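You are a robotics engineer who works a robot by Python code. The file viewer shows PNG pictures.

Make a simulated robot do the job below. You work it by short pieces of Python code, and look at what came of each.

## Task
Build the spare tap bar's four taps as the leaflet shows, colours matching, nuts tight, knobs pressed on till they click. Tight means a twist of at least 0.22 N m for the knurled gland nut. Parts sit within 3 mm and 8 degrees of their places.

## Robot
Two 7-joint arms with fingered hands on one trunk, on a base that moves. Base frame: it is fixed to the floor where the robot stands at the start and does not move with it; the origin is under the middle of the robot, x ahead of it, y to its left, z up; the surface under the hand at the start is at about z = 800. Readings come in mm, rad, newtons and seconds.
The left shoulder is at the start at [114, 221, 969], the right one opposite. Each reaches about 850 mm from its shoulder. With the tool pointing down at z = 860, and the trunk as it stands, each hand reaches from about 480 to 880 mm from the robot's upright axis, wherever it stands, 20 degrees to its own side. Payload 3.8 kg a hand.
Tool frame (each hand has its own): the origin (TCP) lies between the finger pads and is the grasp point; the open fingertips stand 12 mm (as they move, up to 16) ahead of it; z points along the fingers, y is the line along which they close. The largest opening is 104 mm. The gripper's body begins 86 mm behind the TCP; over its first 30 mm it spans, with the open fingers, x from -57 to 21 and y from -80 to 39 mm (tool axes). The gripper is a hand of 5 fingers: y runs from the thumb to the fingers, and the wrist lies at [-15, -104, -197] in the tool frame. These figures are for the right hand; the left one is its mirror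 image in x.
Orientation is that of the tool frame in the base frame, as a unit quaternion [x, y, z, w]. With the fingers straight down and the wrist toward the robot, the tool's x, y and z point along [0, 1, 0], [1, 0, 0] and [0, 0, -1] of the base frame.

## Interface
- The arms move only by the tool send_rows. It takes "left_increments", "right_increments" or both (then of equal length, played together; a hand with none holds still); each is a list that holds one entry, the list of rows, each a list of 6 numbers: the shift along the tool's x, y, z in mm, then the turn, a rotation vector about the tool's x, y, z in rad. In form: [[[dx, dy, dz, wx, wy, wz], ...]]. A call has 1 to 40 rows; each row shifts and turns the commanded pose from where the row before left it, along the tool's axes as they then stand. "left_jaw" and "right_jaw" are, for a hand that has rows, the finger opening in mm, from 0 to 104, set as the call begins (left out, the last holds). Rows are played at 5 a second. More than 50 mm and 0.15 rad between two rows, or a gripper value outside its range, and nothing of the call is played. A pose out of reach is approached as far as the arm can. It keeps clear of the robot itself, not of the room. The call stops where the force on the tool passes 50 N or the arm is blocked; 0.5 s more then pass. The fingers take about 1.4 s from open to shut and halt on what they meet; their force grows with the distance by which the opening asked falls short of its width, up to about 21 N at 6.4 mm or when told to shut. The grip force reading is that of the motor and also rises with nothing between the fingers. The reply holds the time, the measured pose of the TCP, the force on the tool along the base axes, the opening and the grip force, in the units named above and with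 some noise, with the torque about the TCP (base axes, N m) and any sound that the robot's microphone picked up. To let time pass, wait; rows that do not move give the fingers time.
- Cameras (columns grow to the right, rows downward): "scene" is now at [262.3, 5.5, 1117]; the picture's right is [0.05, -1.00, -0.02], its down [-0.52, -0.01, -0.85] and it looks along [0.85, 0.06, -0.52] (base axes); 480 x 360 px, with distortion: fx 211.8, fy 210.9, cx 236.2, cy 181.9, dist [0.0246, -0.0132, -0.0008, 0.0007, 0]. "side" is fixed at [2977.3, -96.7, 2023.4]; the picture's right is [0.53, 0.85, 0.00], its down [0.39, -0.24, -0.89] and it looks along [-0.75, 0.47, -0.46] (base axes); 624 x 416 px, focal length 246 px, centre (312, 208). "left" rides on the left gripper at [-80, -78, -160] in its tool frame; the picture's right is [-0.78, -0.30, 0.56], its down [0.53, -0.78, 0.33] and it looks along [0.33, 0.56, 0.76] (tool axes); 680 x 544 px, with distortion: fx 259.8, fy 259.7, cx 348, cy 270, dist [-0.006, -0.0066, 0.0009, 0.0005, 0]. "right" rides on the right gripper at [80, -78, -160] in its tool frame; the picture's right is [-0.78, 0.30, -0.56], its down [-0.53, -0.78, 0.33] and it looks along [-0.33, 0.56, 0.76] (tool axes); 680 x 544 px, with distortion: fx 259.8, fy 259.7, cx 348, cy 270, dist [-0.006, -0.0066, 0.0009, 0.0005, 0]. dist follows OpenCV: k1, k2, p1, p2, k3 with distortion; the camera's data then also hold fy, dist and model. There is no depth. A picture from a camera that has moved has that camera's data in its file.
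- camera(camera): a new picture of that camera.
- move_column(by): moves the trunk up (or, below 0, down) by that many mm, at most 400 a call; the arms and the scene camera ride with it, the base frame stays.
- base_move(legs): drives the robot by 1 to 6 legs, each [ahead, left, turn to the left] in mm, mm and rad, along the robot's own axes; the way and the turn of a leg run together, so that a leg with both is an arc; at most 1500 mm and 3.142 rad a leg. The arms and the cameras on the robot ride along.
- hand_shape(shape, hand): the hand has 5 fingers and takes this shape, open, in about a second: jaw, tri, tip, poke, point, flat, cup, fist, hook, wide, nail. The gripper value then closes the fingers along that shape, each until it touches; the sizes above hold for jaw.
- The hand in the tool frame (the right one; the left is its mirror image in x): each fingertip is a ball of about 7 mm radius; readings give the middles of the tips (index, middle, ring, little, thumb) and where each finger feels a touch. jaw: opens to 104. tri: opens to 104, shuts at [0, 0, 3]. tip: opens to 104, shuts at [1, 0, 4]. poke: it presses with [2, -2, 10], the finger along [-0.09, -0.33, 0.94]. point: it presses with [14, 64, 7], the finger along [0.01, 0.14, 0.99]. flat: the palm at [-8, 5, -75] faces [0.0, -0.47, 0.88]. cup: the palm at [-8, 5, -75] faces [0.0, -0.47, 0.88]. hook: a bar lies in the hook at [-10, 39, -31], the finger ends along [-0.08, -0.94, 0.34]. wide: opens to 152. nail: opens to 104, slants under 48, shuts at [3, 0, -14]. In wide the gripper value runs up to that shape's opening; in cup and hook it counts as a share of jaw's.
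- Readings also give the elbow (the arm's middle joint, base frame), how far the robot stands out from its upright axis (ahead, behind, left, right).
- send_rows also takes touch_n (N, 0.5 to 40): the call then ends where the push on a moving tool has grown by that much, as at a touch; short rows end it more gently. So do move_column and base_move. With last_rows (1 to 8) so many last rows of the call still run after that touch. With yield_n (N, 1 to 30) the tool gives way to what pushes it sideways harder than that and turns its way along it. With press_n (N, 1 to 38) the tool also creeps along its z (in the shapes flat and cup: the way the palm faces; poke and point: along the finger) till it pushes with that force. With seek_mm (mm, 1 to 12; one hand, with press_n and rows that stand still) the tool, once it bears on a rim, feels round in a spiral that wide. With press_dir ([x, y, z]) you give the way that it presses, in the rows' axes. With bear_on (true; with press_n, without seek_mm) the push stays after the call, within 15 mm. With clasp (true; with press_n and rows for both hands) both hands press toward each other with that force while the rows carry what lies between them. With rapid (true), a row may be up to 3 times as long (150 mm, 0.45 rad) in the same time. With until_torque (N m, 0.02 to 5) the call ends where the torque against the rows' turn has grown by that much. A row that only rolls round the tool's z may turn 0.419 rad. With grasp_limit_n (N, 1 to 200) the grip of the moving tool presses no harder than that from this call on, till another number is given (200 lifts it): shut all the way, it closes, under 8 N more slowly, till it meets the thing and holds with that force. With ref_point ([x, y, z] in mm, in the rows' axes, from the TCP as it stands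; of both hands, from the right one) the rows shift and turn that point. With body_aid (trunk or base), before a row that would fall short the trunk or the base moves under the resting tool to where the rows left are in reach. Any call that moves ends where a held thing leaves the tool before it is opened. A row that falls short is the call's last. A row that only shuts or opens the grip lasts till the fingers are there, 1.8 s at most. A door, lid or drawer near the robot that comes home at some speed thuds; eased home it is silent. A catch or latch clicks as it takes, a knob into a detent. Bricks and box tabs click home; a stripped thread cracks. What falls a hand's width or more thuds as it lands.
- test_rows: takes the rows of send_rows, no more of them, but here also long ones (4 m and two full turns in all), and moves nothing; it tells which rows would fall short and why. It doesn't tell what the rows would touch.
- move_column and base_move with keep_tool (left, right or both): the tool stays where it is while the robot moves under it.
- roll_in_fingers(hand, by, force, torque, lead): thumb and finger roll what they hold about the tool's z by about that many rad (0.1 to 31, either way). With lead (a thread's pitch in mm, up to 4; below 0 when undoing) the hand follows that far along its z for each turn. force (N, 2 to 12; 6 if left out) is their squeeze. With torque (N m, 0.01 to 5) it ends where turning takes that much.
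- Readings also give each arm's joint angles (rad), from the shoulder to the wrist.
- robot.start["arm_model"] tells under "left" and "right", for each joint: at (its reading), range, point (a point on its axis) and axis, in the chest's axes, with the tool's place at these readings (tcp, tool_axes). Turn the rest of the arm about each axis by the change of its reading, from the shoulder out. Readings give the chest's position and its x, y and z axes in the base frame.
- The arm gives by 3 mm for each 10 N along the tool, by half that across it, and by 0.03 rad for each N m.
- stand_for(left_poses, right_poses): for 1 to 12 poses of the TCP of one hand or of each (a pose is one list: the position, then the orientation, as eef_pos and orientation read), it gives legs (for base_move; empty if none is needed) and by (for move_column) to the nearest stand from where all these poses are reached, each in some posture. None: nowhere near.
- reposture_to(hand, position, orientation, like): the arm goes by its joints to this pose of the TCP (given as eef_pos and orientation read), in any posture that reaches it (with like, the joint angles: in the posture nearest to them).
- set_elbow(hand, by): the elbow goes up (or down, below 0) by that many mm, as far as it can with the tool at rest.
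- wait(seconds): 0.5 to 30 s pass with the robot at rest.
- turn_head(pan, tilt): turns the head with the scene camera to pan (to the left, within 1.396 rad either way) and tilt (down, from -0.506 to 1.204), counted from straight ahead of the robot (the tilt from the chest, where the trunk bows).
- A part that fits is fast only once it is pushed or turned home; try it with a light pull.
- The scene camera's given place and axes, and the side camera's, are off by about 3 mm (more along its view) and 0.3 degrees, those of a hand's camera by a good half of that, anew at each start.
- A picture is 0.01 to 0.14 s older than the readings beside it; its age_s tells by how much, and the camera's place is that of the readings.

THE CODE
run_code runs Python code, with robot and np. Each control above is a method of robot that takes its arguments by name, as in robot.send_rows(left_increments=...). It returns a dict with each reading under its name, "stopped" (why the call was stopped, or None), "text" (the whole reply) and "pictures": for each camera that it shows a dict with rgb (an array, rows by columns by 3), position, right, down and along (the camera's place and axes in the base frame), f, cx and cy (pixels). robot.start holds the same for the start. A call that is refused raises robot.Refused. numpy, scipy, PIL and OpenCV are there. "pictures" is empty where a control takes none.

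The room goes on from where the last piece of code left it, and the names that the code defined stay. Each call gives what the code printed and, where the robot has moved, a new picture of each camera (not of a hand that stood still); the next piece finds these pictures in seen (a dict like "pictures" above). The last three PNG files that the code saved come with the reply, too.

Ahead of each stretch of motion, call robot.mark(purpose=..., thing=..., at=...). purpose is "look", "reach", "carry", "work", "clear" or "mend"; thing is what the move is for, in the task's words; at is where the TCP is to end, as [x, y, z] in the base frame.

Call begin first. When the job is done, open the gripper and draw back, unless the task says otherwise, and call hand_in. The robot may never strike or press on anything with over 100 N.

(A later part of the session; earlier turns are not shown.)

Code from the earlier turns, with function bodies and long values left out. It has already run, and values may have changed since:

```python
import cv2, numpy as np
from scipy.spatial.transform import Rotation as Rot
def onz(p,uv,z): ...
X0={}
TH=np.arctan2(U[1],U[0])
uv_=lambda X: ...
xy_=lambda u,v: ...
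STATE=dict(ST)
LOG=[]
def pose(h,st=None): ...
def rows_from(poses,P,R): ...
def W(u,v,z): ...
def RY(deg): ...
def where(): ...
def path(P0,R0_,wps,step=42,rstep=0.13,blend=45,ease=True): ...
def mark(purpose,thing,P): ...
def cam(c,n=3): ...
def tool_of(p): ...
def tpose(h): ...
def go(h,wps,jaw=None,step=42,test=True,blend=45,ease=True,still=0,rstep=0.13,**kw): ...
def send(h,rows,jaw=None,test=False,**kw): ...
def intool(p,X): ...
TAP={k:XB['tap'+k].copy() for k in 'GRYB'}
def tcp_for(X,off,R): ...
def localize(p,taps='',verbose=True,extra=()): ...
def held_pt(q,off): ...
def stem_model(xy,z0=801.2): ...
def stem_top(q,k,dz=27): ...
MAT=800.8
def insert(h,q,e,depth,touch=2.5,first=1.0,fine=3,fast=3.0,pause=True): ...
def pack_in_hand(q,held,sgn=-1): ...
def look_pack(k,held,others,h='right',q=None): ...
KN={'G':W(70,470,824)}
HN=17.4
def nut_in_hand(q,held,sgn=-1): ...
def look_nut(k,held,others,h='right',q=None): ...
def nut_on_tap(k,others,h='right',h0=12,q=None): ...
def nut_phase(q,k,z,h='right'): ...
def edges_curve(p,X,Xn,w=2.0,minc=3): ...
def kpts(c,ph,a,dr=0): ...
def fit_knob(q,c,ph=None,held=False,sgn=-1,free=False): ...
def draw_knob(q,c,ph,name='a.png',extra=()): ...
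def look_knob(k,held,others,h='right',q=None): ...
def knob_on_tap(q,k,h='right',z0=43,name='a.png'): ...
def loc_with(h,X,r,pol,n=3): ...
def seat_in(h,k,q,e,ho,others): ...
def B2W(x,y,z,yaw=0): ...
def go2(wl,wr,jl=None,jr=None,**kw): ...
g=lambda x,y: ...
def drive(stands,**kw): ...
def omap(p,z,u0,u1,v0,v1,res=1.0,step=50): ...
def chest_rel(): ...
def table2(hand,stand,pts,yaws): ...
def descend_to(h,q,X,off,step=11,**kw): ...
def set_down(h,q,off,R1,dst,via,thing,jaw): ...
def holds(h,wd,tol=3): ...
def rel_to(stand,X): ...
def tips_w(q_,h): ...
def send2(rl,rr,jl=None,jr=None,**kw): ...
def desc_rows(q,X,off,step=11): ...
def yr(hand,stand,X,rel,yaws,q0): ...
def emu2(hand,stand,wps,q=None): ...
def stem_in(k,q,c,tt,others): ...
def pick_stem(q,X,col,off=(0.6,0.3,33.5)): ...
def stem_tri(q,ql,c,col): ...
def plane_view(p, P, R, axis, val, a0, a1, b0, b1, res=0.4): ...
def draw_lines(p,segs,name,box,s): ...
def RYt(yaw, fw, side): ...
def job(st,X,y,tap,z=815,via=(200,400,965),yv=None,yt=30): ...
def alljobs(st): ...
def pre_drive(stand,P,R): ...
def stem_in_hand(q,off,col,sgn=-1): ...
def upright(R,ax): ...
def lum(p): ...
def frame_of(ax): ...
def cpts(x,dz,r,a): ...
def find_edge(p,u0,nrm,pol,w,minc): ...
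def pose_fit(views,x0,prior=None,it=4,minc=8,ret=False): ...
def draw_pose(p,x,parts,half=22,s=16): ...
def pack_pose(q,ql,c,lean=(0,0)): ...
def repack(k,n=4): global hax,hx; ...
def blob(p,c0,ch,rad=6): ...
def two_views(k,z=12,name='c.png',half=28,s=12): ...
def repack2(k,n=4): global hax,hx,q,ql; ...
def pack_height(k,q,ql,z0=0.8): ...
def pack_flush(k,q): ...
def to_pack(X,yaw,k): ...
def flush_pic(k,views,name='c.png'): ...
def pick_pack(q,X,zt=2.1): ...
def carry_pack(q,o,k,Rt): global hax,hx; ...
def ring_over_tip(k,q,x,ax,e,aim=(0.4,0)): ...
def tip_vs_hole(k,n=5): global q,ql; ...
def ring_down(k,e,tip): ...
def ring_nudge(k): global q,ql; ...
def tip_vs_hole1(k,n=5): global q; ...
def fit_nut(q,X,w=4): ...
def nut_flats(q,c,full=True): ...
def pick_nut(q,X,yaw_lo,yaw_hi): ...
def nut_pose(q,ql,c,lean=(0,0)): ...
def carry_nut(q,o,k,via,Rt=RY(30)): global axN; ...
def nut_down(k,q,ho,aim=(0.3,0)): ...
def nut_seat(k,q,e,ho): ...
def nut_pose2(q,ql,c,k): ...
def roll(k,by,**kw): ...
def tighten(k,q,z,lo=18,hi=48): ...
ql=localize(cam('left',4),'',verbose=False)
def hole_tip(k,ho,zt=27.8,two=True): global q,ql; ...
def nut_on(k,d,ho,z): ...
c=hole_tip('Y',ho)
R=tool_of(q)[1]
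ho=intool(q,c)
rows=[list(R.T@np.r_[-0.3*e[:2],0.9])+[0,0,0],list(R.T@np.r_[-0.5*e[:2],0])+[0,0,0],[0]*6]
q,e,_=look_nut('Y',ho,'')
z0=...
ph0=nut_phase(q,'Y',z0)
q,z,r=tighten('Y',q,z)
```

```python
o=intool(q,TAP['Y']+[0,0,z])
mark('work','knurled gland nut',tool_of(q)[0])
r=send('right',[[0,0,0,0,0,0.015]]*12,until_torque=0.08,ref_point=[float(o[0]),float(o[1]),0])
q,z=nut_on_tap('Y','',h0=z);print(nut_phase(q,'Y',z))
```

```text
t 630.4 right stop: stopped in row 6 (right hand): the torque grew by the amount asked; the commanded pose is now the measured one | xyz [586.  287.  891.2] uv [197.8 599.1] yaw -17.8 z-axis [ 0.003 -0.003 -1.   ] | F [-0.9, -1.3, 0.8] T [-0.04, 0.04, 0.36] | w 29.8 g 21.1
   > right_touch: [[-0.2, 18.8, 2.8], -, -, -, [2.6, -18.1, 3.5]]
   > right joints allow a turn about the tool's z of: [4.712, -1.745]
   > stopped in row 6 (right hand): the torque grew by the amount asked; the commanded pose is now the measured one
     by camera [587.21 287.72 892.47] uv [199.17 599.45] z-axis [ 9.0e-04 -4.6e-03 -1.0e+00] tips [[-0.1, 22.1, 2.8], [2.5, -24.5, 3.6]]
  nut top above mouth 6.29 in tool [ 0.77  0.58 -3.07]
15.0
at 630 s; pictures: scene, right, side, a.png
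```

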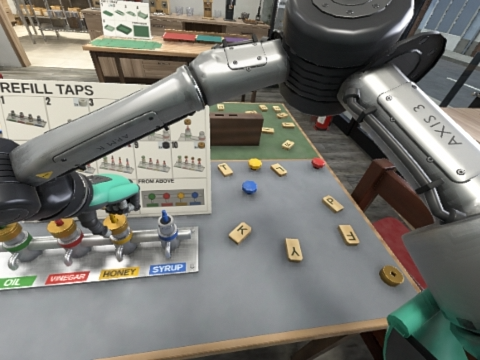

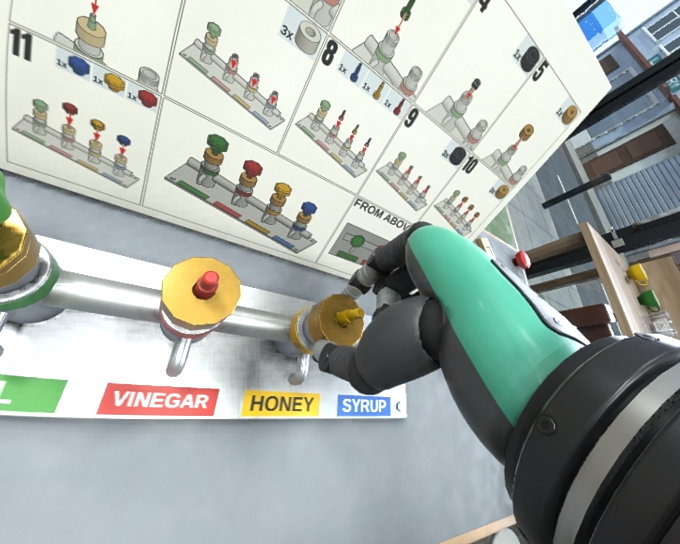

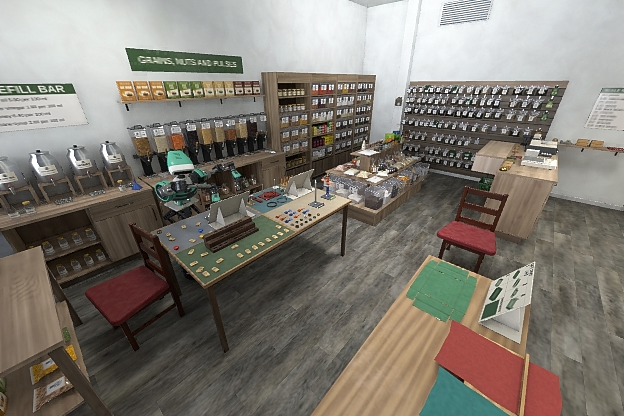

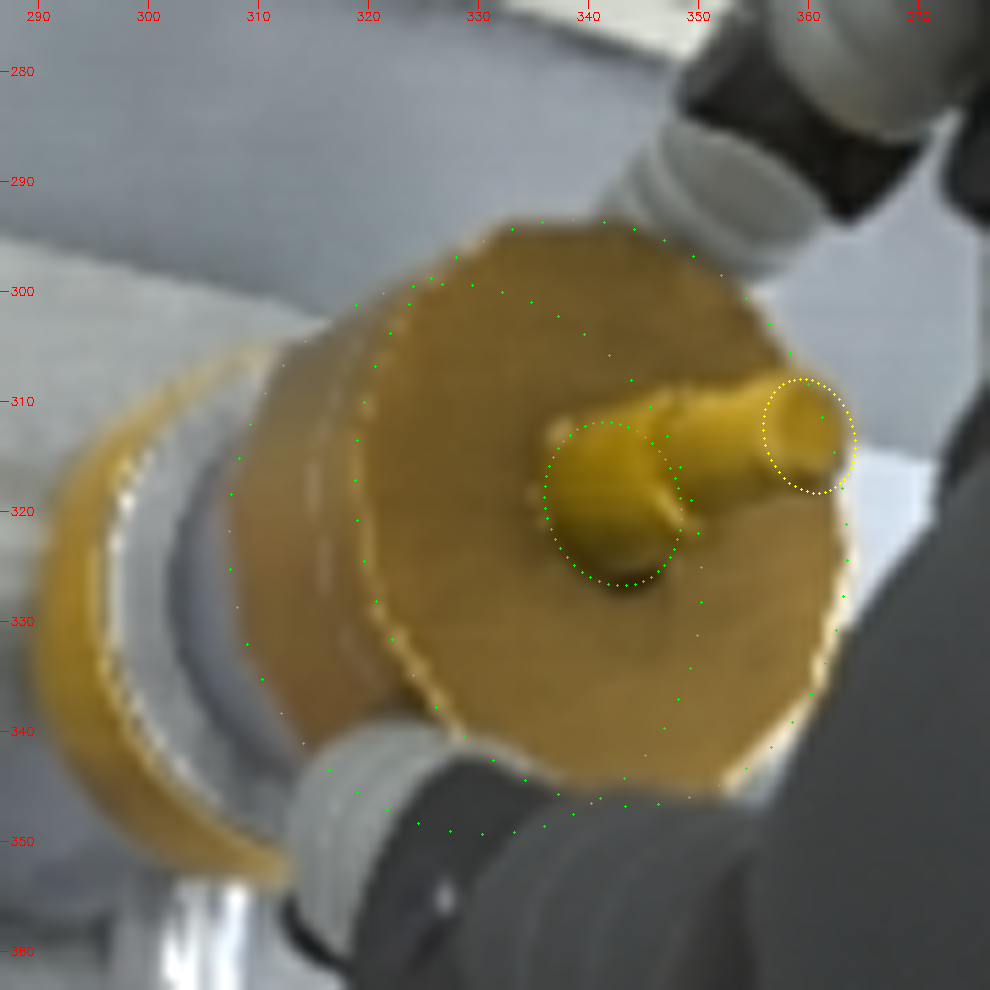

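```python
print({k:np.round(uv_(v),1) for k,v in X0.items()})
print(where())
```

```text
{'nutB': array([119.2, 354.5]), 'nutA': array([ 70.4, 553.6]), 'nutC': array([74.1, 56.4]), 'nutD': array([679.7,  75.1]), 'seatA': array([314.7, 216.3]), 'seatB': array([358.4,  51.9]), 'seatC': array([846.2, 128. ]), 'seatD': array([852.9, 329.8]), 'packA': array([291.9, 367.5]), 'packB': array([537.5, 209. ]), 'packC': array([518.5, 122.4]), 'packD': array([736.3, 144.2]), 'stemR_top': array([280.8, 292.4]), 'stemG_top': array([442.4, 262.7]), 'stemY_top': array([543.9, 354. ]), 'stemB_top': array([ 60.2, 136.8]), 'knobB': array([351.2, 307.8]), 'knobR': array([456. ,  52.5]), 'knobG': array([ 70.2, 472.3]), 'knobY': array([789.6, 205.8]), 'tapB': array([198. , 511.4]), 'tapY': array([204.1, 601.5]), 'tapR': array([203.2, 693.2]), 'platecorner': array([129.4, 452.8]), 'leafcorner': array([278.2, 419.8]), 'leaftop': array([435.1, 415.6]), 'tablecorner': array([ 0.1, -0. ]), 'farcorner': array([1016.,    0.]), 'rackcorner': array([598.6, 223.9]), 'racktop': array([580.7, 227. ])}
(array([-246.1,  423.5]), np.float64(0.303))
at 630 s; pictures: none, as the robot has not moved
```

```python
P,R=pose('right');print(P,STATE['right_joint angles'])
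print(KN)
import itertools,time
t0=time.time()
for st in [(-272,497,0),(-262,470,0.05),(-255,450,0.1),(-260,480,0.0),(-250,440,0.0),(-280,423,0.0),(-300,423,0.15)]:
    out=[]
    for nm,X,ys,tap in [('nutC',(75,56),(-75,-90,-105),511)]:
        for y in ys: out.append((y,job(st,X,y,tap)[:50]))
    print(st,out)
print(time.time()-t0)
```

```text
[586.  287.  891.2] [2.173, 0.101, -1.934, 1.773, -1.751, 1.59, -0.904]
{'G': array([497.67940762, 128.77483414, 823.64054925]), 'Y': array([934.07197716,  44.8061873 , 825.2       ]), 'R': array([ 994.11705874, -167.67822571,  825.2       ])}
(-272, 497, 0) [(-75, 'ok'), (-90, 'ok'), (-105, 'short: row 3 (row 3: joint 3, 6 at its end (1 is a')]
(-262, 470, 0.05) [(-75, 'short: row 3, 4, 5 (row 3: joint 4 at its end (1 i'), (-90, 'short: row 3 (row 3: joint 4 at its end (1 is at t'), (-105, 'short: row 3, 4 (row 3: joint 3, 6 at its end (1 i')]
(-255, 450, 0.1) [(-75, 'short: row 3, 4, 5 (row 3: joint 4 at its end (1 i'), (-90, 'short: row 3, 4, 5 (row 3: joint 4 at its end (1 i'), (-105, 'short: row 3, 4, 5 (row 3: joint 3, 4, 6 at its en')]
(-260, 480, 0.0) [(-75, 'short: row 3, 4, 5 (row 3: joint 4 at its end (1 i'), (-90, 'ok'), (-105, 'short: row 3 (row 3: joint 3, 6 at its end (1 is a')]
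(-250, 440, 0.0) [(-75, 'short: row 3, 4, 5 (row 3: joint 4 at its end (1 i'), (-90, 'short: row 3 (row 3: joint 4 at its end (1 is at t'), (-105, 'short: row 3 (row 3: joint 3, 6 at its end (1 is a')]
(-280, 423, 0.0) [(-75, 'ok'), (-90, 'ok'), (-105, 'ok')]
(-300, 423, 0.15) [(-75, 'short: row 3, 4, 5 (row 3: joint 4 at its end (1 i'), (-90, 'short: row 3 (row 3: joint 3, 4, 6 at its end (1 i'), (-105, 'short: row 3 (row 3: joint 3, 6 at its end (1 is a')]
11.38311505317688
at 630 s; pictures: scene, side
```

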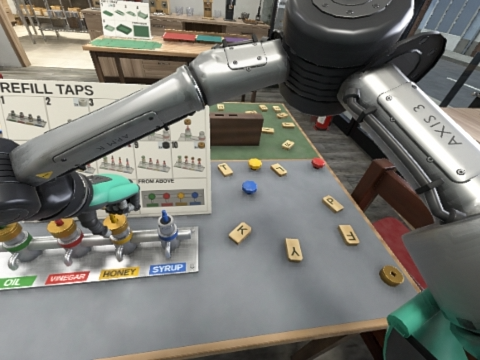

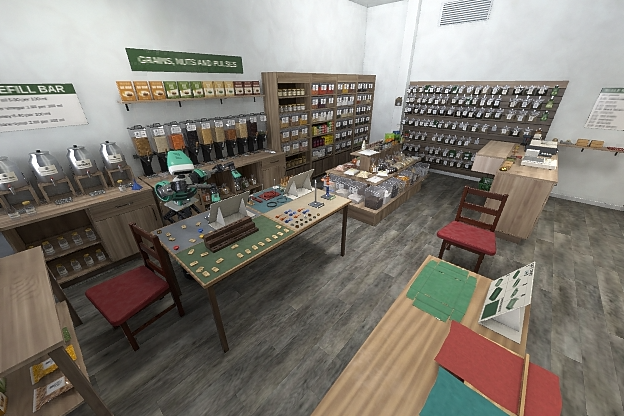

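```python
t0=time.time()
def job2(st,X,y,tap,z=823,via=(300,280,960),yt=30):
    yv=(y+yt)/2
    return emu2('right',st,[(W(199,511,985),RY(yt)),(W(*via),RY(yv)),(W(*X,z+45),RY(y)),(W(*X,z),RY(y)),(W(*via),RY(yv)),(W(205,430,985),RY(18)),(W(199,tap,985),RY(yt)),(W(199,tap,925),RY(yt))])
for st in [(-280,423,0.0),(-272,423,0.0),(-275,400,0.0),(-270,380,0.0)]:
    out=[]
    for y in (-75,-90): out.append(('nut',y,job(st,(75,56),y,511)[:40]))
    for nm,X,ys,tap in [('R',(460.4,47.4),(-50.4,-5.4),691.5),('Y',(463,268),(0,),601),('B',(353,305),(-12,33),511)]:
        for y in ys: out.append((nm,y,job2(st,X,y,tap)[:40]))
    print(st,out)
print(time.time()-t0)
print(type(LOG),len(LOG))
seenst=[]
for r in LOG:
    try:
        s=r['robot x, y, heading'];s=(tuple(np.round(uv_(s[:2]),-1)),round((s[2]-TH+np.pi)%(2*np.pi)-np.pi,1))
        if not seenst or seenst[-1]!=s: seenst.append(s)
    except Exception as e: pass
print([(tuple(float(x) for x in a),float(b)) for a,b in seenst])
```

```text
(-280, 423, 0.0) [('nut', -75, 'ok'), ('nut', -90, 'ok'), ('R', -50.4, 'ok'), ('R', -5.4, 'ok'), ('Y', 0, 'ok'), ('B', -12, 'ok'), ('B', 33, 'ok')]
(-272, 423, 0.0) [('nut', -75, 'short: row 3, 4 (row 3: joint 4 at its e'), ('nut', -90, 'ok'), ('R', -50.4, 'ok'), ('R', -5.4, 'ok'), ('Y', 0, 'ok'), ('B', -12, 'ok'), ('B', 33, 'ok')]
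(-275, 400, 0.0) [('nut', -75, 'short: row 3 (row 3: joint 4 at its end '), ('nut', -90, 'ok'), ('R', -50.4, 'ok'), ('R', -5.4, 'ok'), ('Y', 0, 'ok'), ('B', -12, 'ok'), ('B', 33, 'ok')]
(-270, 380, 0.0) [('nut', -75, 'short: row 3, 4 (row 3: joint 4 at its e'), ('nut', -90, 'ok'), ('R', -50.4, 'short: row 7, 8 (row 7: joint 2 at its e'), ('R', -5.4, 'short: row 7, 8 (row 7: joint 2 at its e'), ('Y', 0, 'ok'), ('B', -12, 'ok'), ('B', 33, 'ok')]
10.714640378952026
<class 'list'> 190
[((-330.0, 520.0), 0.4), ((-360.0, 1780.0), 0.0), ((1010.0, 2130.0), -1.6), ((1380.0, 490.0), -3.1), ((1260.0, 270.0), -2.5), ((1370.0, 260.0), -3.1), ((1020.0, 2140.0), -1.6), ((-330.0, 610.0), -0.0), ((-250.0, 420.0), 0.3)]
at 630 s; pictures: scene, side
```

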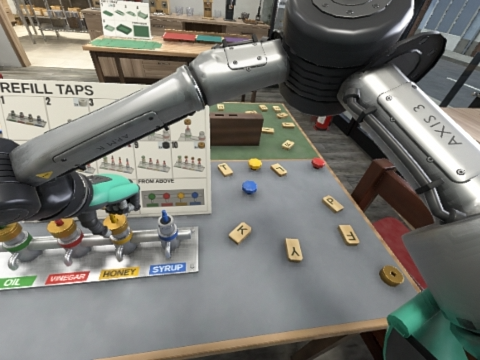

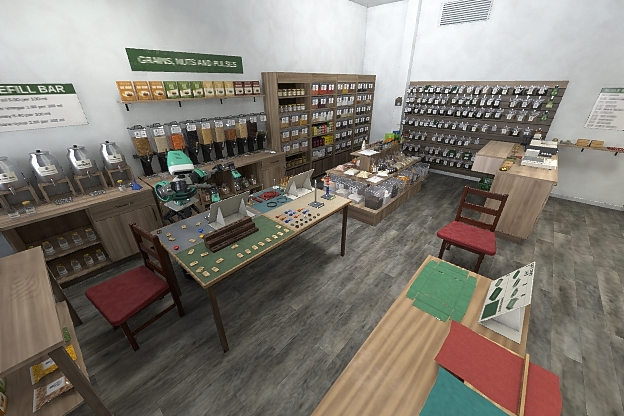

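```python
M=(-280,423,0.0)
Pl,Rl=pose('left')
x,y,hd=STATE['robot x, y, heading'];Rz=Rot.from_euler('z',TH+M[2]-hd).as_matrix()
Pl2=W(M[0],M[1],0)+Rz@(Pl-[x,y,0]);print('left after',uv_(Pl2),Pl2[2])
XN=np.r_[xy_(75,56),MAT+HN]
Pp,Rp=pre_drive(M,XN+[0,0,85],RY(-88));print(uv_(Pp),Pp[2])
P,R=tpose('right')
wps=[(P+[0,0,72],R),(W(200,430,975),RY(-30)),(Pp,Rp)]
rows=rows_from(path(P,R,wps),P,R);print(len(rows),robot.test_rows(right_increments=[rows])['text'][:200])
mark('clear','knurled gland nut',P+[0,0,72])
send('right',[[0]*6],jaw=54)
q,z=nut_on_tap('Y','',h0=z)
mark('reach','knurled gland nut',XN)
r=go('right',wps)
```

```text
left after [183.82525638 776.02845713] 1029.5999999999997
[202.1586352  179.02104168] 903.1999999999998
13 every row is in reach
right fingertips at the last pose, as now bent (base frame): [[715.0, -134.0, 899.0], [695.0, -118.0, 961.0], [680.0, -127.0, 968.0], [670.0, -133.0, 973.0], [692.0, -94.0, 899.0
t 632.0 right stop: None | xyz [586.1 287.3 890.9] uv [198.  599.4] yaw -18.4 z-axis [ 0.003 -0.003 -1.   ] | F [-0.2, 0.0, 0.3] T [0.0, 0.0, -0.02] | w 53.6 g 0.2
   > left_mean force: [-0.22, 0.17, -0.18]
   > right_mean force: [0.18, 0.0, 0.11]
   > right joints allow a turn about the tool's z of: [4.712, -1.745]
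     by camera [586.23 286.62 891.72] uv [197.92 598.68] z-axis [ 0.0039 -0.0049 -1.    ] tips [[-0.6, 34.6, 3.6], [-0.4, -35.0, 2.7]]
  nut top above mouth 6.09 in tool [ 0.46  0.48 -3.19]
t 635.1 right stop: None | xyz [ 709.1 -112.6  902.4] uv [202.7 181. ] yaw -70.6 z-axis [ 0.  0. -1.] | F [-0.6, -0.6, 0.5] T [0.04, 0.0, 0.02] | w 53.6 g 0.0
   > right joints allow a turn about the tool's z of: [4.363, -0.175]
     by camera [ 708.53 -112.21  901.88] uv [202.24 181.54] z-axis [-9.0e-04  1.4e-03 -1.0e+00] tips [[-0.6, 34.6, 3.6], [-0.4, -35.0, 2.7]]
at 635 s; pictures: scene, right, side, a.png
```

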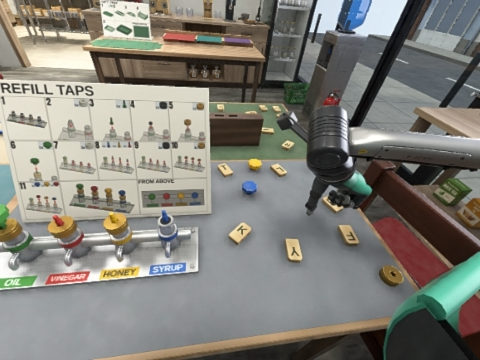

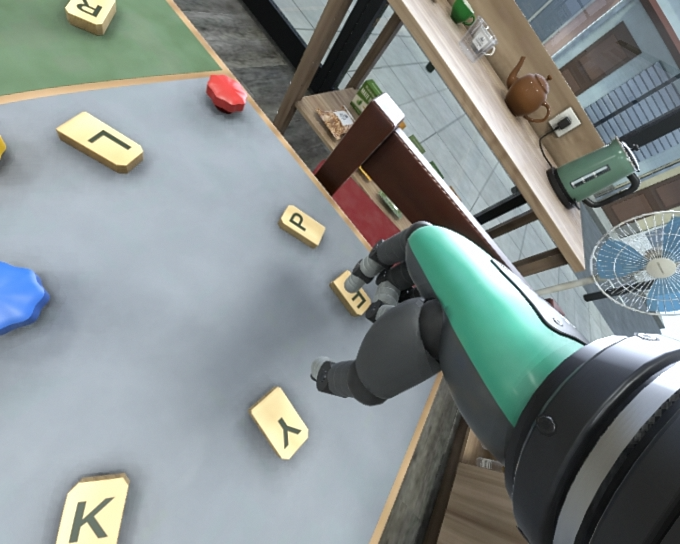

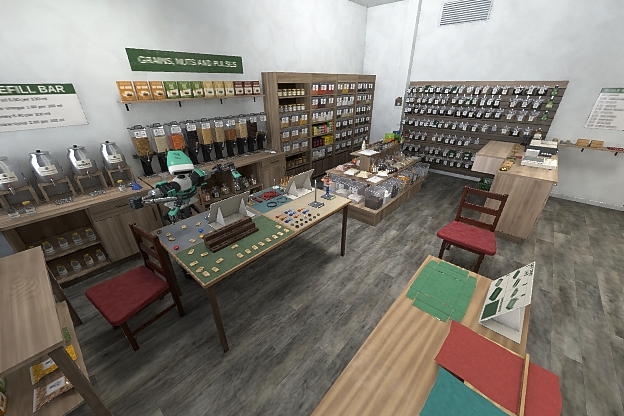

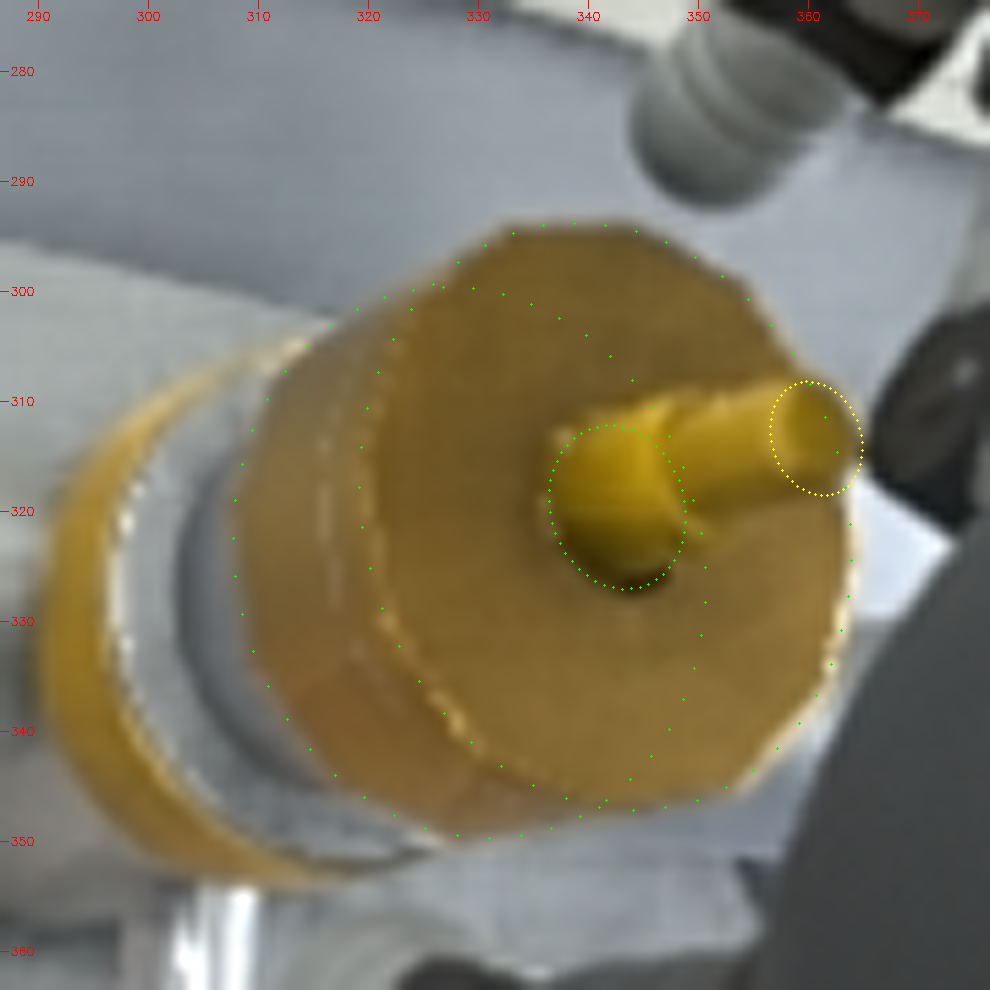

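```python
print(STATE['right_elbow'])
mark('reach','knurled gland nut',XN+[0,0,85])
r=drive([M])
print(uv_(pose('right')[0]),uv_(pose('left')[0]))
```

```text
[593.5, -362.1, 1120.2]
legs [[-33.55, 4.72, -0.3]]
t 636.6 stop: None (array([-279.8,  425.2]), np.float64(0.001)) [511.0, 390.0, 578.0, 578.0] False 32.3 53.6
[76.12789715 58.63738803] [183.98427824 774.71465415]
at 637 s; pictures: scene, right, left, side
```

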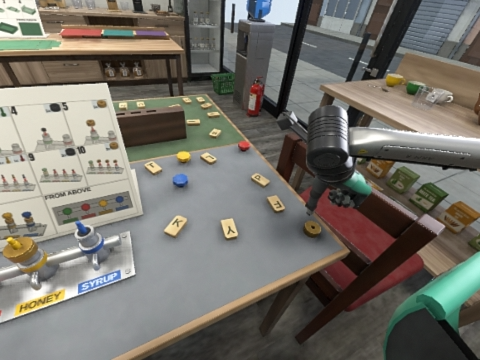

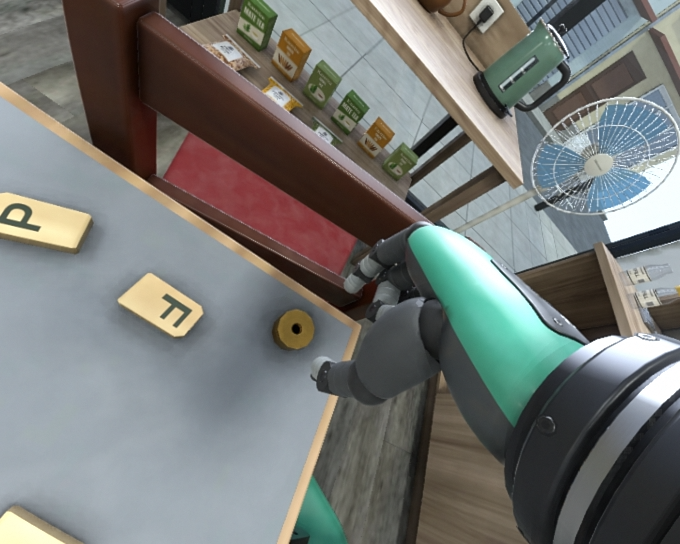

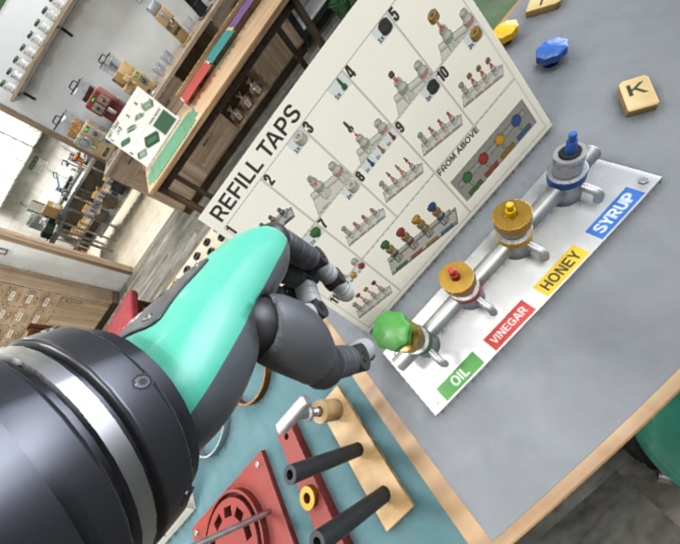

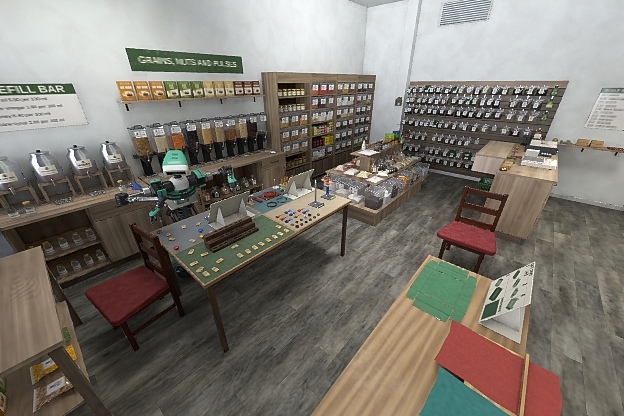

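```python
p=cam('right',4)
try:
    q=localize(p,'')
except Exception as ex:
    print('loc fail',ex);q=p
X=onz(q,[296,328],MAT+HN);print(np.round(uv_(X),1))
XN=fit_nut(q,X);print(nut_flats(q,XN))
# chair slat nearest face, triangulated from scene+right
```

```text
located with 1 points, med px 0.00 tool shift [ 0.69  0.32 -0.13] z-axis [ 0.0019 -0.0014 -1.    ]
[80.1 50. ]
  nut hole [79.45 49.86] r 5.43 res 0.10 | rim [79.72 49.87] r 19.04 res 0.11 in tool [ 1.39  8.62 83.61]
15.044901698042342
at 637 s; pictures: a.png
```

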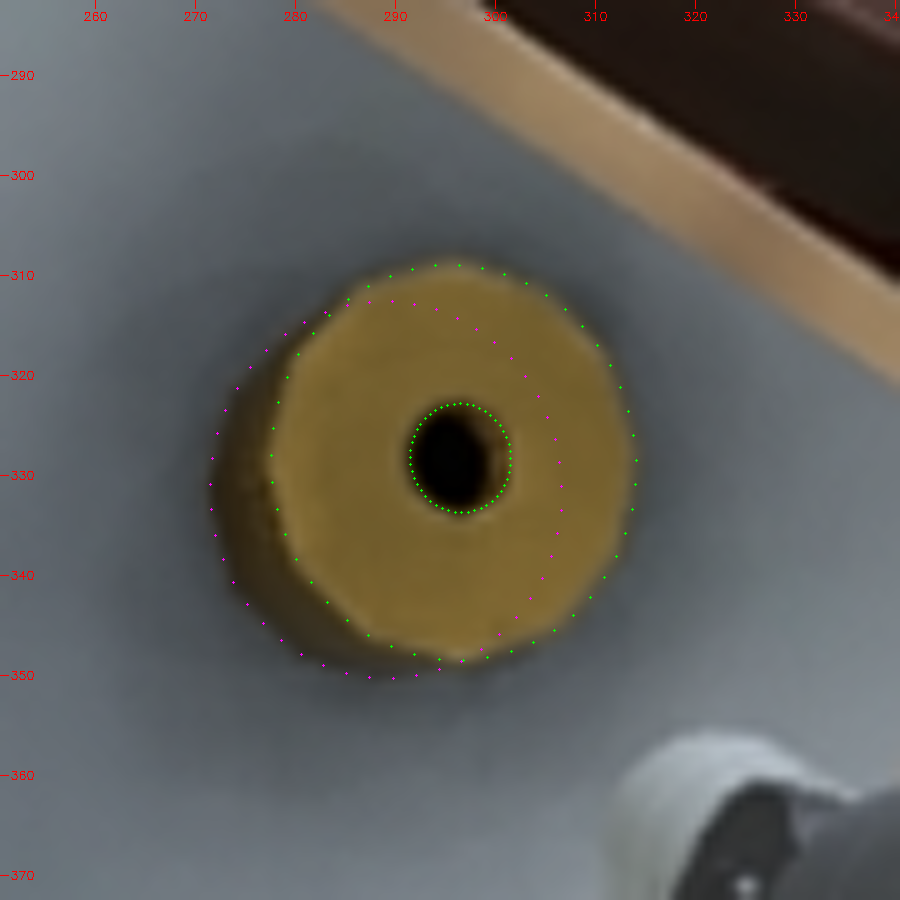

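```python
for px in [(155,17),(300,120),(400,203)]:
    print(px,[np.round(uv_(onz(p,px,zz)),0) for zz in (890,905,920)])
P,R=tool_of(p);XN=fit_nut(p,XN)
for y in (-75,-105):
    R1=RY(y);tgt=tcp_for(XN,[0.2,0.3,-3.4],R1)
    rows=rows_from(path(P,R,[(tgt+[0,0,30],R1),(tgt,R1),(tgt+[0,0,60],R1),(W(190,400,965),RY(-15)),(W(199,511,965),RY(30)),(W(199,511,900),RY(30))],step=45),P,R)
    print(y,len(rows),robot.test_rows(right_increments=[rows])['text'][:160])
print(STATE['right_joint angles'],STATE['right_fingertips'])
print([j['range'] for j in robot.start['arm_model']['right']['joints']] if 'joints' in robot.start['arm_model']['right'] else robot.start['arm_model']['right'].keys())
```

```text
(155, 17) [array([319., -80.]), array([305., -61.]), array([290., -42.])]
(300, 120) [array([ 192., -105.]), array([188., -84.]), array([185., -62.])]
(400, 203) [array([  55., -116.]), array([ 64., -93.]), array([ 72., -71.])]
  nut hole [78.51 49.67] r 5.43 res 0.10 | rim [78.78 49.69] r 19.06 res 0.12 in tool [ 1.34  8.67 83.74]
-75 21 every row is in reach
right fingertips at the last pose, as now bent (base frame): [[636.0, 227.0, 897.0], [615.0, 194.0, 949.0], [625.0, 180.0, 956.0], [633.0,
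-105 25 every row is in reach
right fingertips at the last pose, as now bent (base frame): [[636.0, 227.0, 897.0], [616.0, 194.0, 949.0], [626.0, 180.0, 956.0], [633.0,
[2.55, 1.457, -2.342, 2.436, -1.944, 2.011, -0.752] [[-0.6, 34.6, 3.6], [-8.0, -3.5, -48.3], [-25.3, -5.9, -54.7], [-35.7, -7.9, -62.1], [-0.4, -35.0, 2.7]]
dict_keys(['at', 'range', 'point', 'axis', 'slides', 'tcp', 'tool_axes'])
at 637 s; pictures: scene, side, a.png
```

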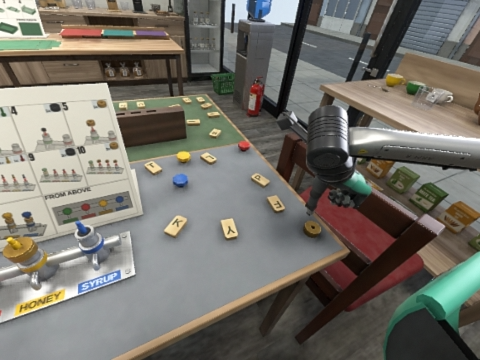

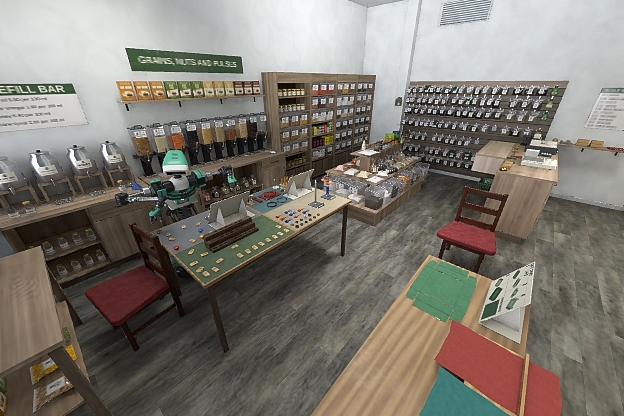

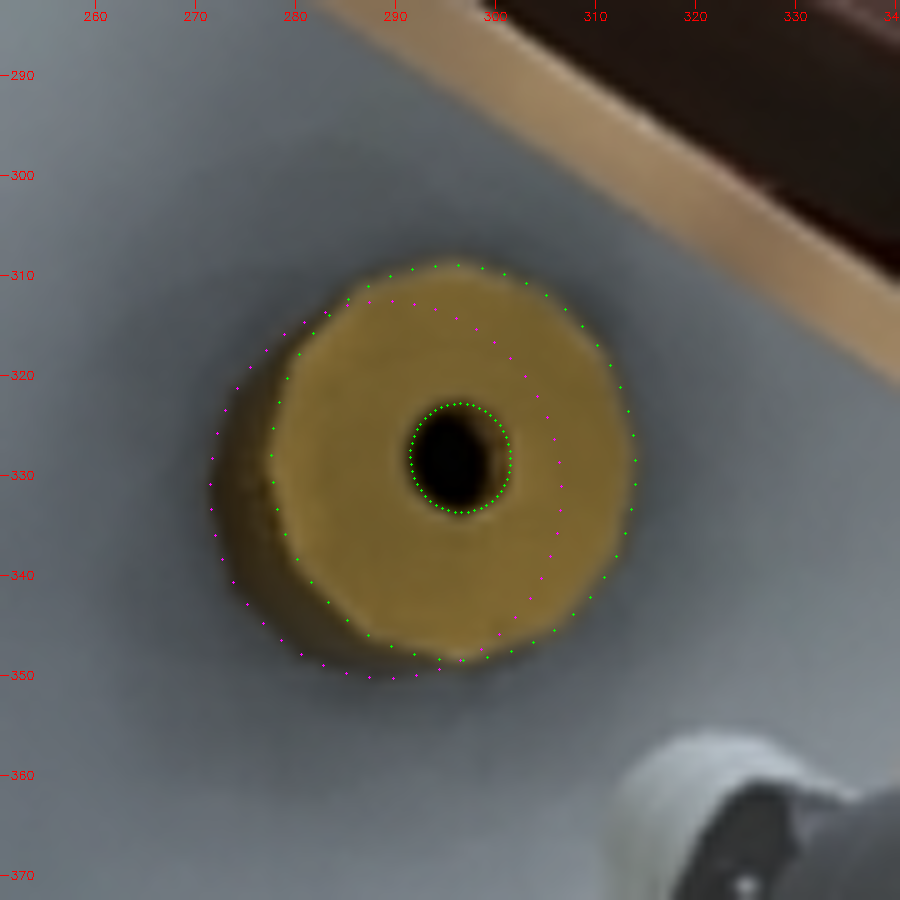

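```python
R1=RY(-75);tgt=tcp_for(XN,[0.2,0.3,-3.4],R1);mark('reach','knurled gland nut',tgt)
P,R=tool_of(p)
rows=rows_from(path(P,R,[(tgt+[0,0,26],R1),(tgt,R1)],step=16,blend=10,ease=True),P,R)
r=send('right',rows,test=True)
q=cam('right',4);c=fit_nut(q,XN,3);o=intool(q,c);print(o)
```

```text
t 638.4 right stop: None | xyz [ 627.9 -273.8  815.1] uv [79.1 49.4] yaw -74.9 z-axis [ 0.004 -0.001 -1.   ] | F [-0.5, -0.1, 1.0] T [-0.01, -0.01, 0.01] | w 53.6 g 0.1
   > right joints allow a turn about the tool's z of: [4.538, -0.175]
     by camera [ 626.43 -273.96  816.57] uv [77.68 49.67] z-axis [ 0.0016 -0.0028 -1.    ] tips [[-0.6, 34.6, 3.6], [-0.4, -35.0, 2.7]]
  nut hole [77.32 47.57] r 5.42 res 0.09 | rim [77.25 48.07] r 19.27 res 0.24 in tool [-0.9   1.94 -1.62]
[-0.90117542  1.93648071 -1.62474651]
at 638 s; pictures: scene, right, side, a.png
```

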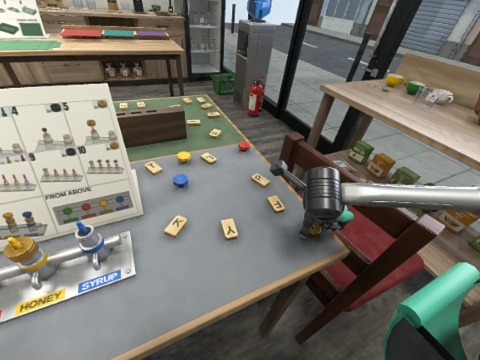

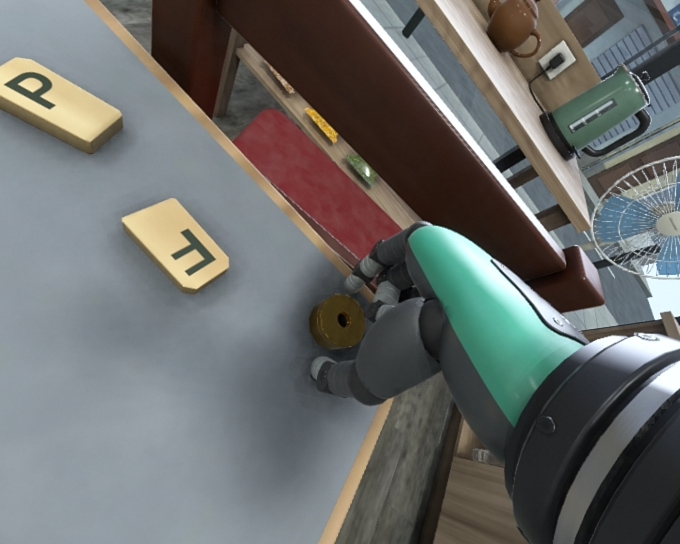

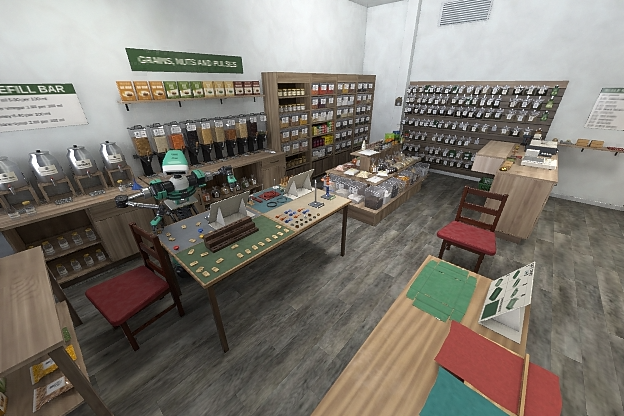

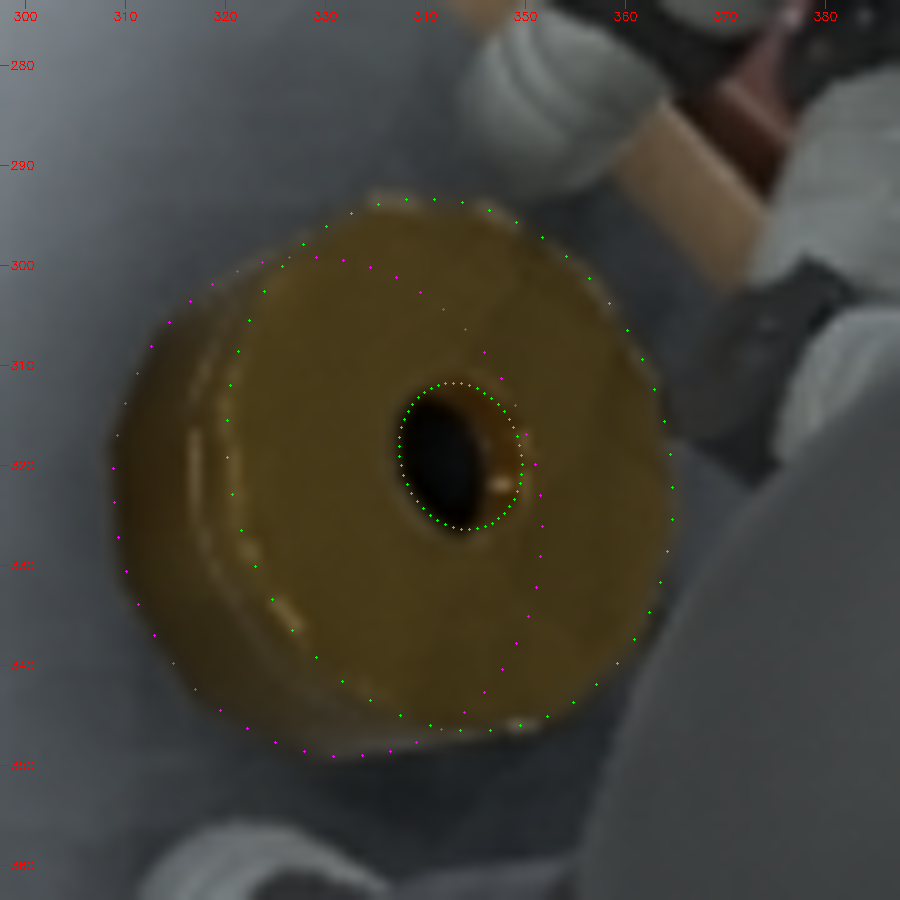

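```python
r=send('right',[[0]*6],jaw=0,grasp_limit_n=10)
zs=[];os_=[]
for i in range(4):
    q=cam('right',2);c=fit_nut(q,c,3);os_.append(intool(q,c));zs.append(tool_of(q)[0][2])
print(np.round(os_,2),zs)
```

```text
t 640.1 right stop: None | xyz [ 627.6 -273.8  815.3] uv [78.8 49.5] yaw -74.9 z-axis [ 0.004  0.001 -1.   ] | F [0.3, 0.0, 0.2] T [-0.04, 0.0, 0.02] | w 33.6 g 9.6
   > left_mean force: [-0.02, 0.33, 0.12]
   > right_mean force: [-0.04, 0.09, 0.0]
   > right_touch: [[-0.5, 18.3, 3.9], -, -, -, [1.0, -18.6, 2.6]]
   > right joints allow a turn about the tool's z of: [4.538, -0.175]
     by camera [ 626.21 -273.96  816.71] uv [77.47 49.73] z-axis [ 0.0014 -0.0021 -1.    ] tips [[0.2, 23.3, 3.4], [1.0, -25.1, 3.5]]
  nut hole [77.13 48.43] r 5.49 res 0.08 | rim [77.08 48.64] r 19.36 res 0.29 in tool [-0.66  1.17 -1.49]
  nut hole [77.12 48.41] r 5.49 res 0.08 | rim [77.07 48.66] r 19.38 res 0.29 in tool [-0.68  1.18 -1.49]
  nut hole [77.14 48.41] r 5.50 res 0.08 | rim [77.04 48.67] r 19.39 res 0.27 in tool [-0.67  1.19 -1.49]
  nut hole [77.12 48.41] r 5.49 res 0.08 | rim [77.07 48.64] r 19.37 res 0.26 in tool [-0.68  1.19 -1.49]
[[-0.66  1.17 -1.49]
 [-0.68  1.18 -1.49]
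 [-0.67  1.19 -1.49]
 [-0.68  1.19 -1.49]] [np.float64(816.7074377265287), np.float64(816.7074377265287), np.float64(816.7074377265287), np.float64(816.7074377265287)]
at 640 s; pictures: scene, right, side, a.png
```

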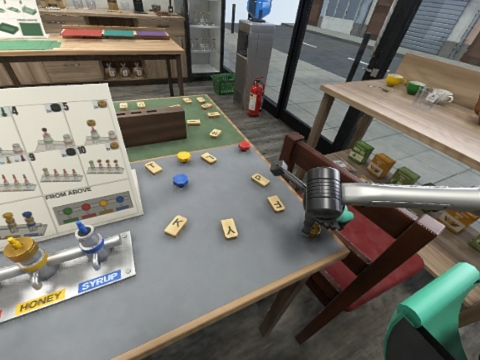

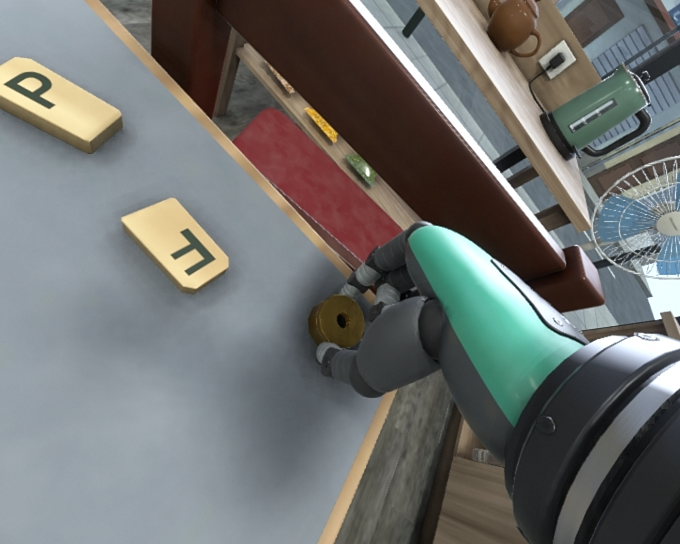

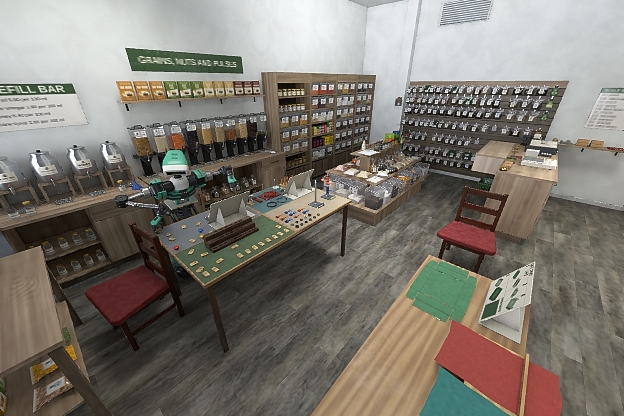

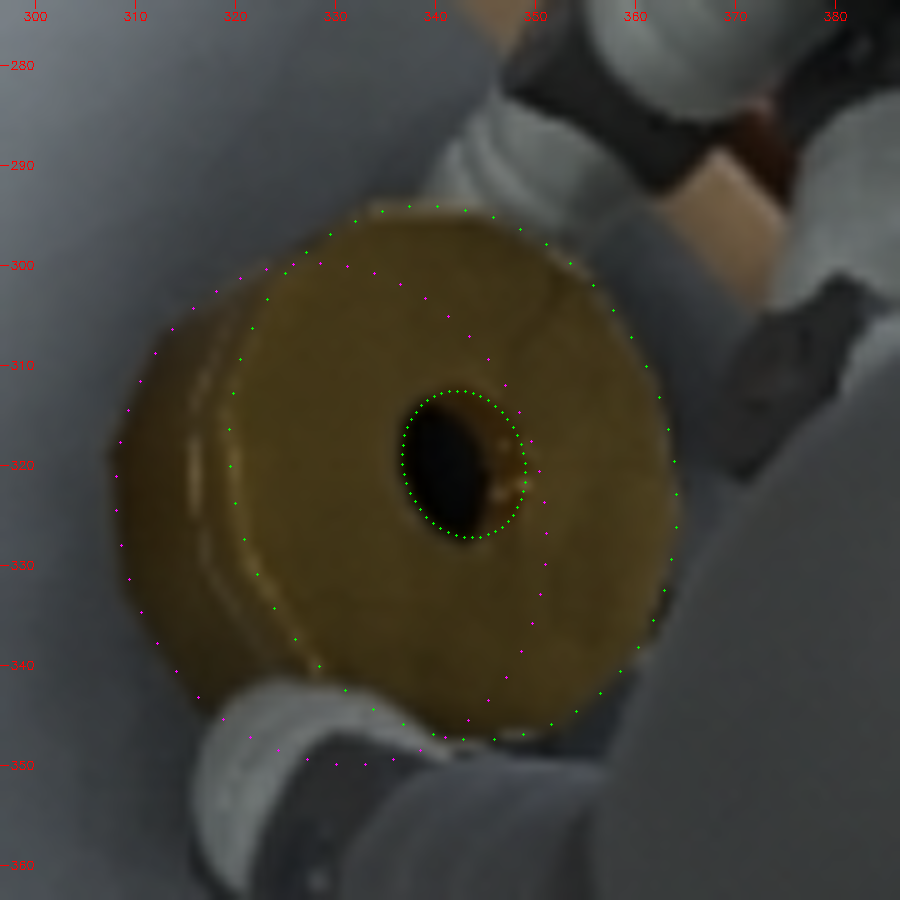

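```python
o=np.array([0.0,0.5,-2.8]);k='B'
q,e,ho=carry_nut(q,o,'B',[(W(185,400,970),RY(-5))])
ql=localize(cam('left',6),'')
x,ax=nut_pose(q,ql,held_pt(q,ho));print(np.round(x[:3]-TAP['B'],2))
```

```text
Traceback (most recent call last):
  File "code195", line 2, in <module>
    q,e,ho=carry_nut(q,o,'B',[(W(185,400,970),RY(-5))])
           ~~~~~~~~~^^^^^^^^^^^^^^^^^^^^^^^^^^^^^^^^^^^
  File "code167", line 15, in carry_nut
    go('right',w+[(Pg+[0,0,22],Rt),(Pg,Rt)])
    ~~^^^^^^^^^^^^^^^^^^^^^^^^^^^^^^^^^^^^^^
  File "code21", line 7, in go
    return send(h,rows,jaw,test,**kw)
  File "code21", line 13, in send
    if not t.startswith('every row'): raise RuntimeError('NOT MOVED: '+t)
                                      ^^^^^^^^^^^^^^^^^^^^^^^^^^^^^^^^^^^
RuntimeError: NOT MOVED: right hand would fall short: row 4 (row 4: joint 4 at its end (1 is at the shoulder); short by 18.0 mm and 0.07 rad; another posture of the arm reaches the last pose; with body_aid the robot looks for a place from which the rows are in reach)
right fingertips at the last pose, as now bent (base frame): [[630.0, 219.0, 932.0], [617.0, 194.0, 989.0], [627.0, 180.0, 996.0], [634.0, 172.0, 1002.0], [596.0, 185.0, 933.0]]
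at 640 s; pictures: scene, side
```

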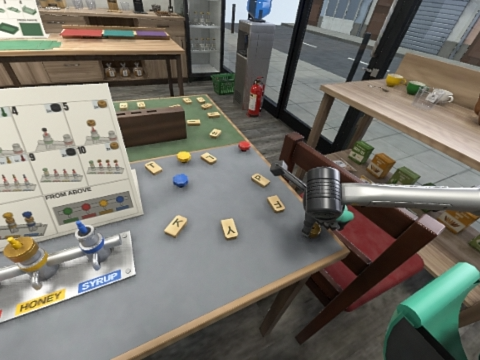

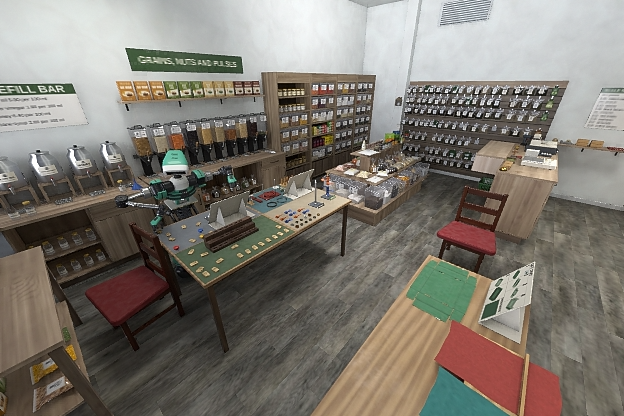

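```python
q,e,ho=carry_nut(q,o,'B',[(W(190,170,915),RY(-62)),(W(225,390,970),RY(-5))])
ql=localize(cam('left',6),'')
x,ax=nut_pose(q,ql,held_pt(q,ho));print(np.round(x[:3]-TAP['B'],2))
```

```text
t 644.6 right stop: None | xyz [613.8 202.4 937.1] uv [200.5 510.1] yaw 30.1 z-axis [-0.002  0.005 -1.   ] | F [0.1, -0.8, -0.5] T [-0.03, -0.02, -0.01] | w 32.7 g 9.9
   > right_touch: [[0.0, 18.3, 3.5], -, -, -, [-0.2, -19.9, 2.7]]
   > right joints allow a turn about the tool's z of: [2.269, -0.524]
     by camera [612.43 201.11 937.31] uv [198.82 509.25] z-axis [-0.0028  0.0035 -1.    ] tips [[-0.5, 21.5, 3.6], [1.0, -25.1, 3.5]]
  in tool [ 0.19  0.04 -2.8 ] res 0.25 r 18.88 | underside - mouth [ 1.06 -0.54 33.94] z-axis [-0.0034  0.0035 -1.    ]
  located with 100 points, med px 0.10 tool shift [-1.03 -0.41 -0.65] z-axis [ 0.0021 -0.0062 -1.    ]
  nut top in tool [-0.21  0.13 -1.74] lean deg [0.3 0. ] res 0.36 167
[ 1.4  -0.75 50.28]
at 645 s; pictures: scene, right, side, a.png, c.png
```

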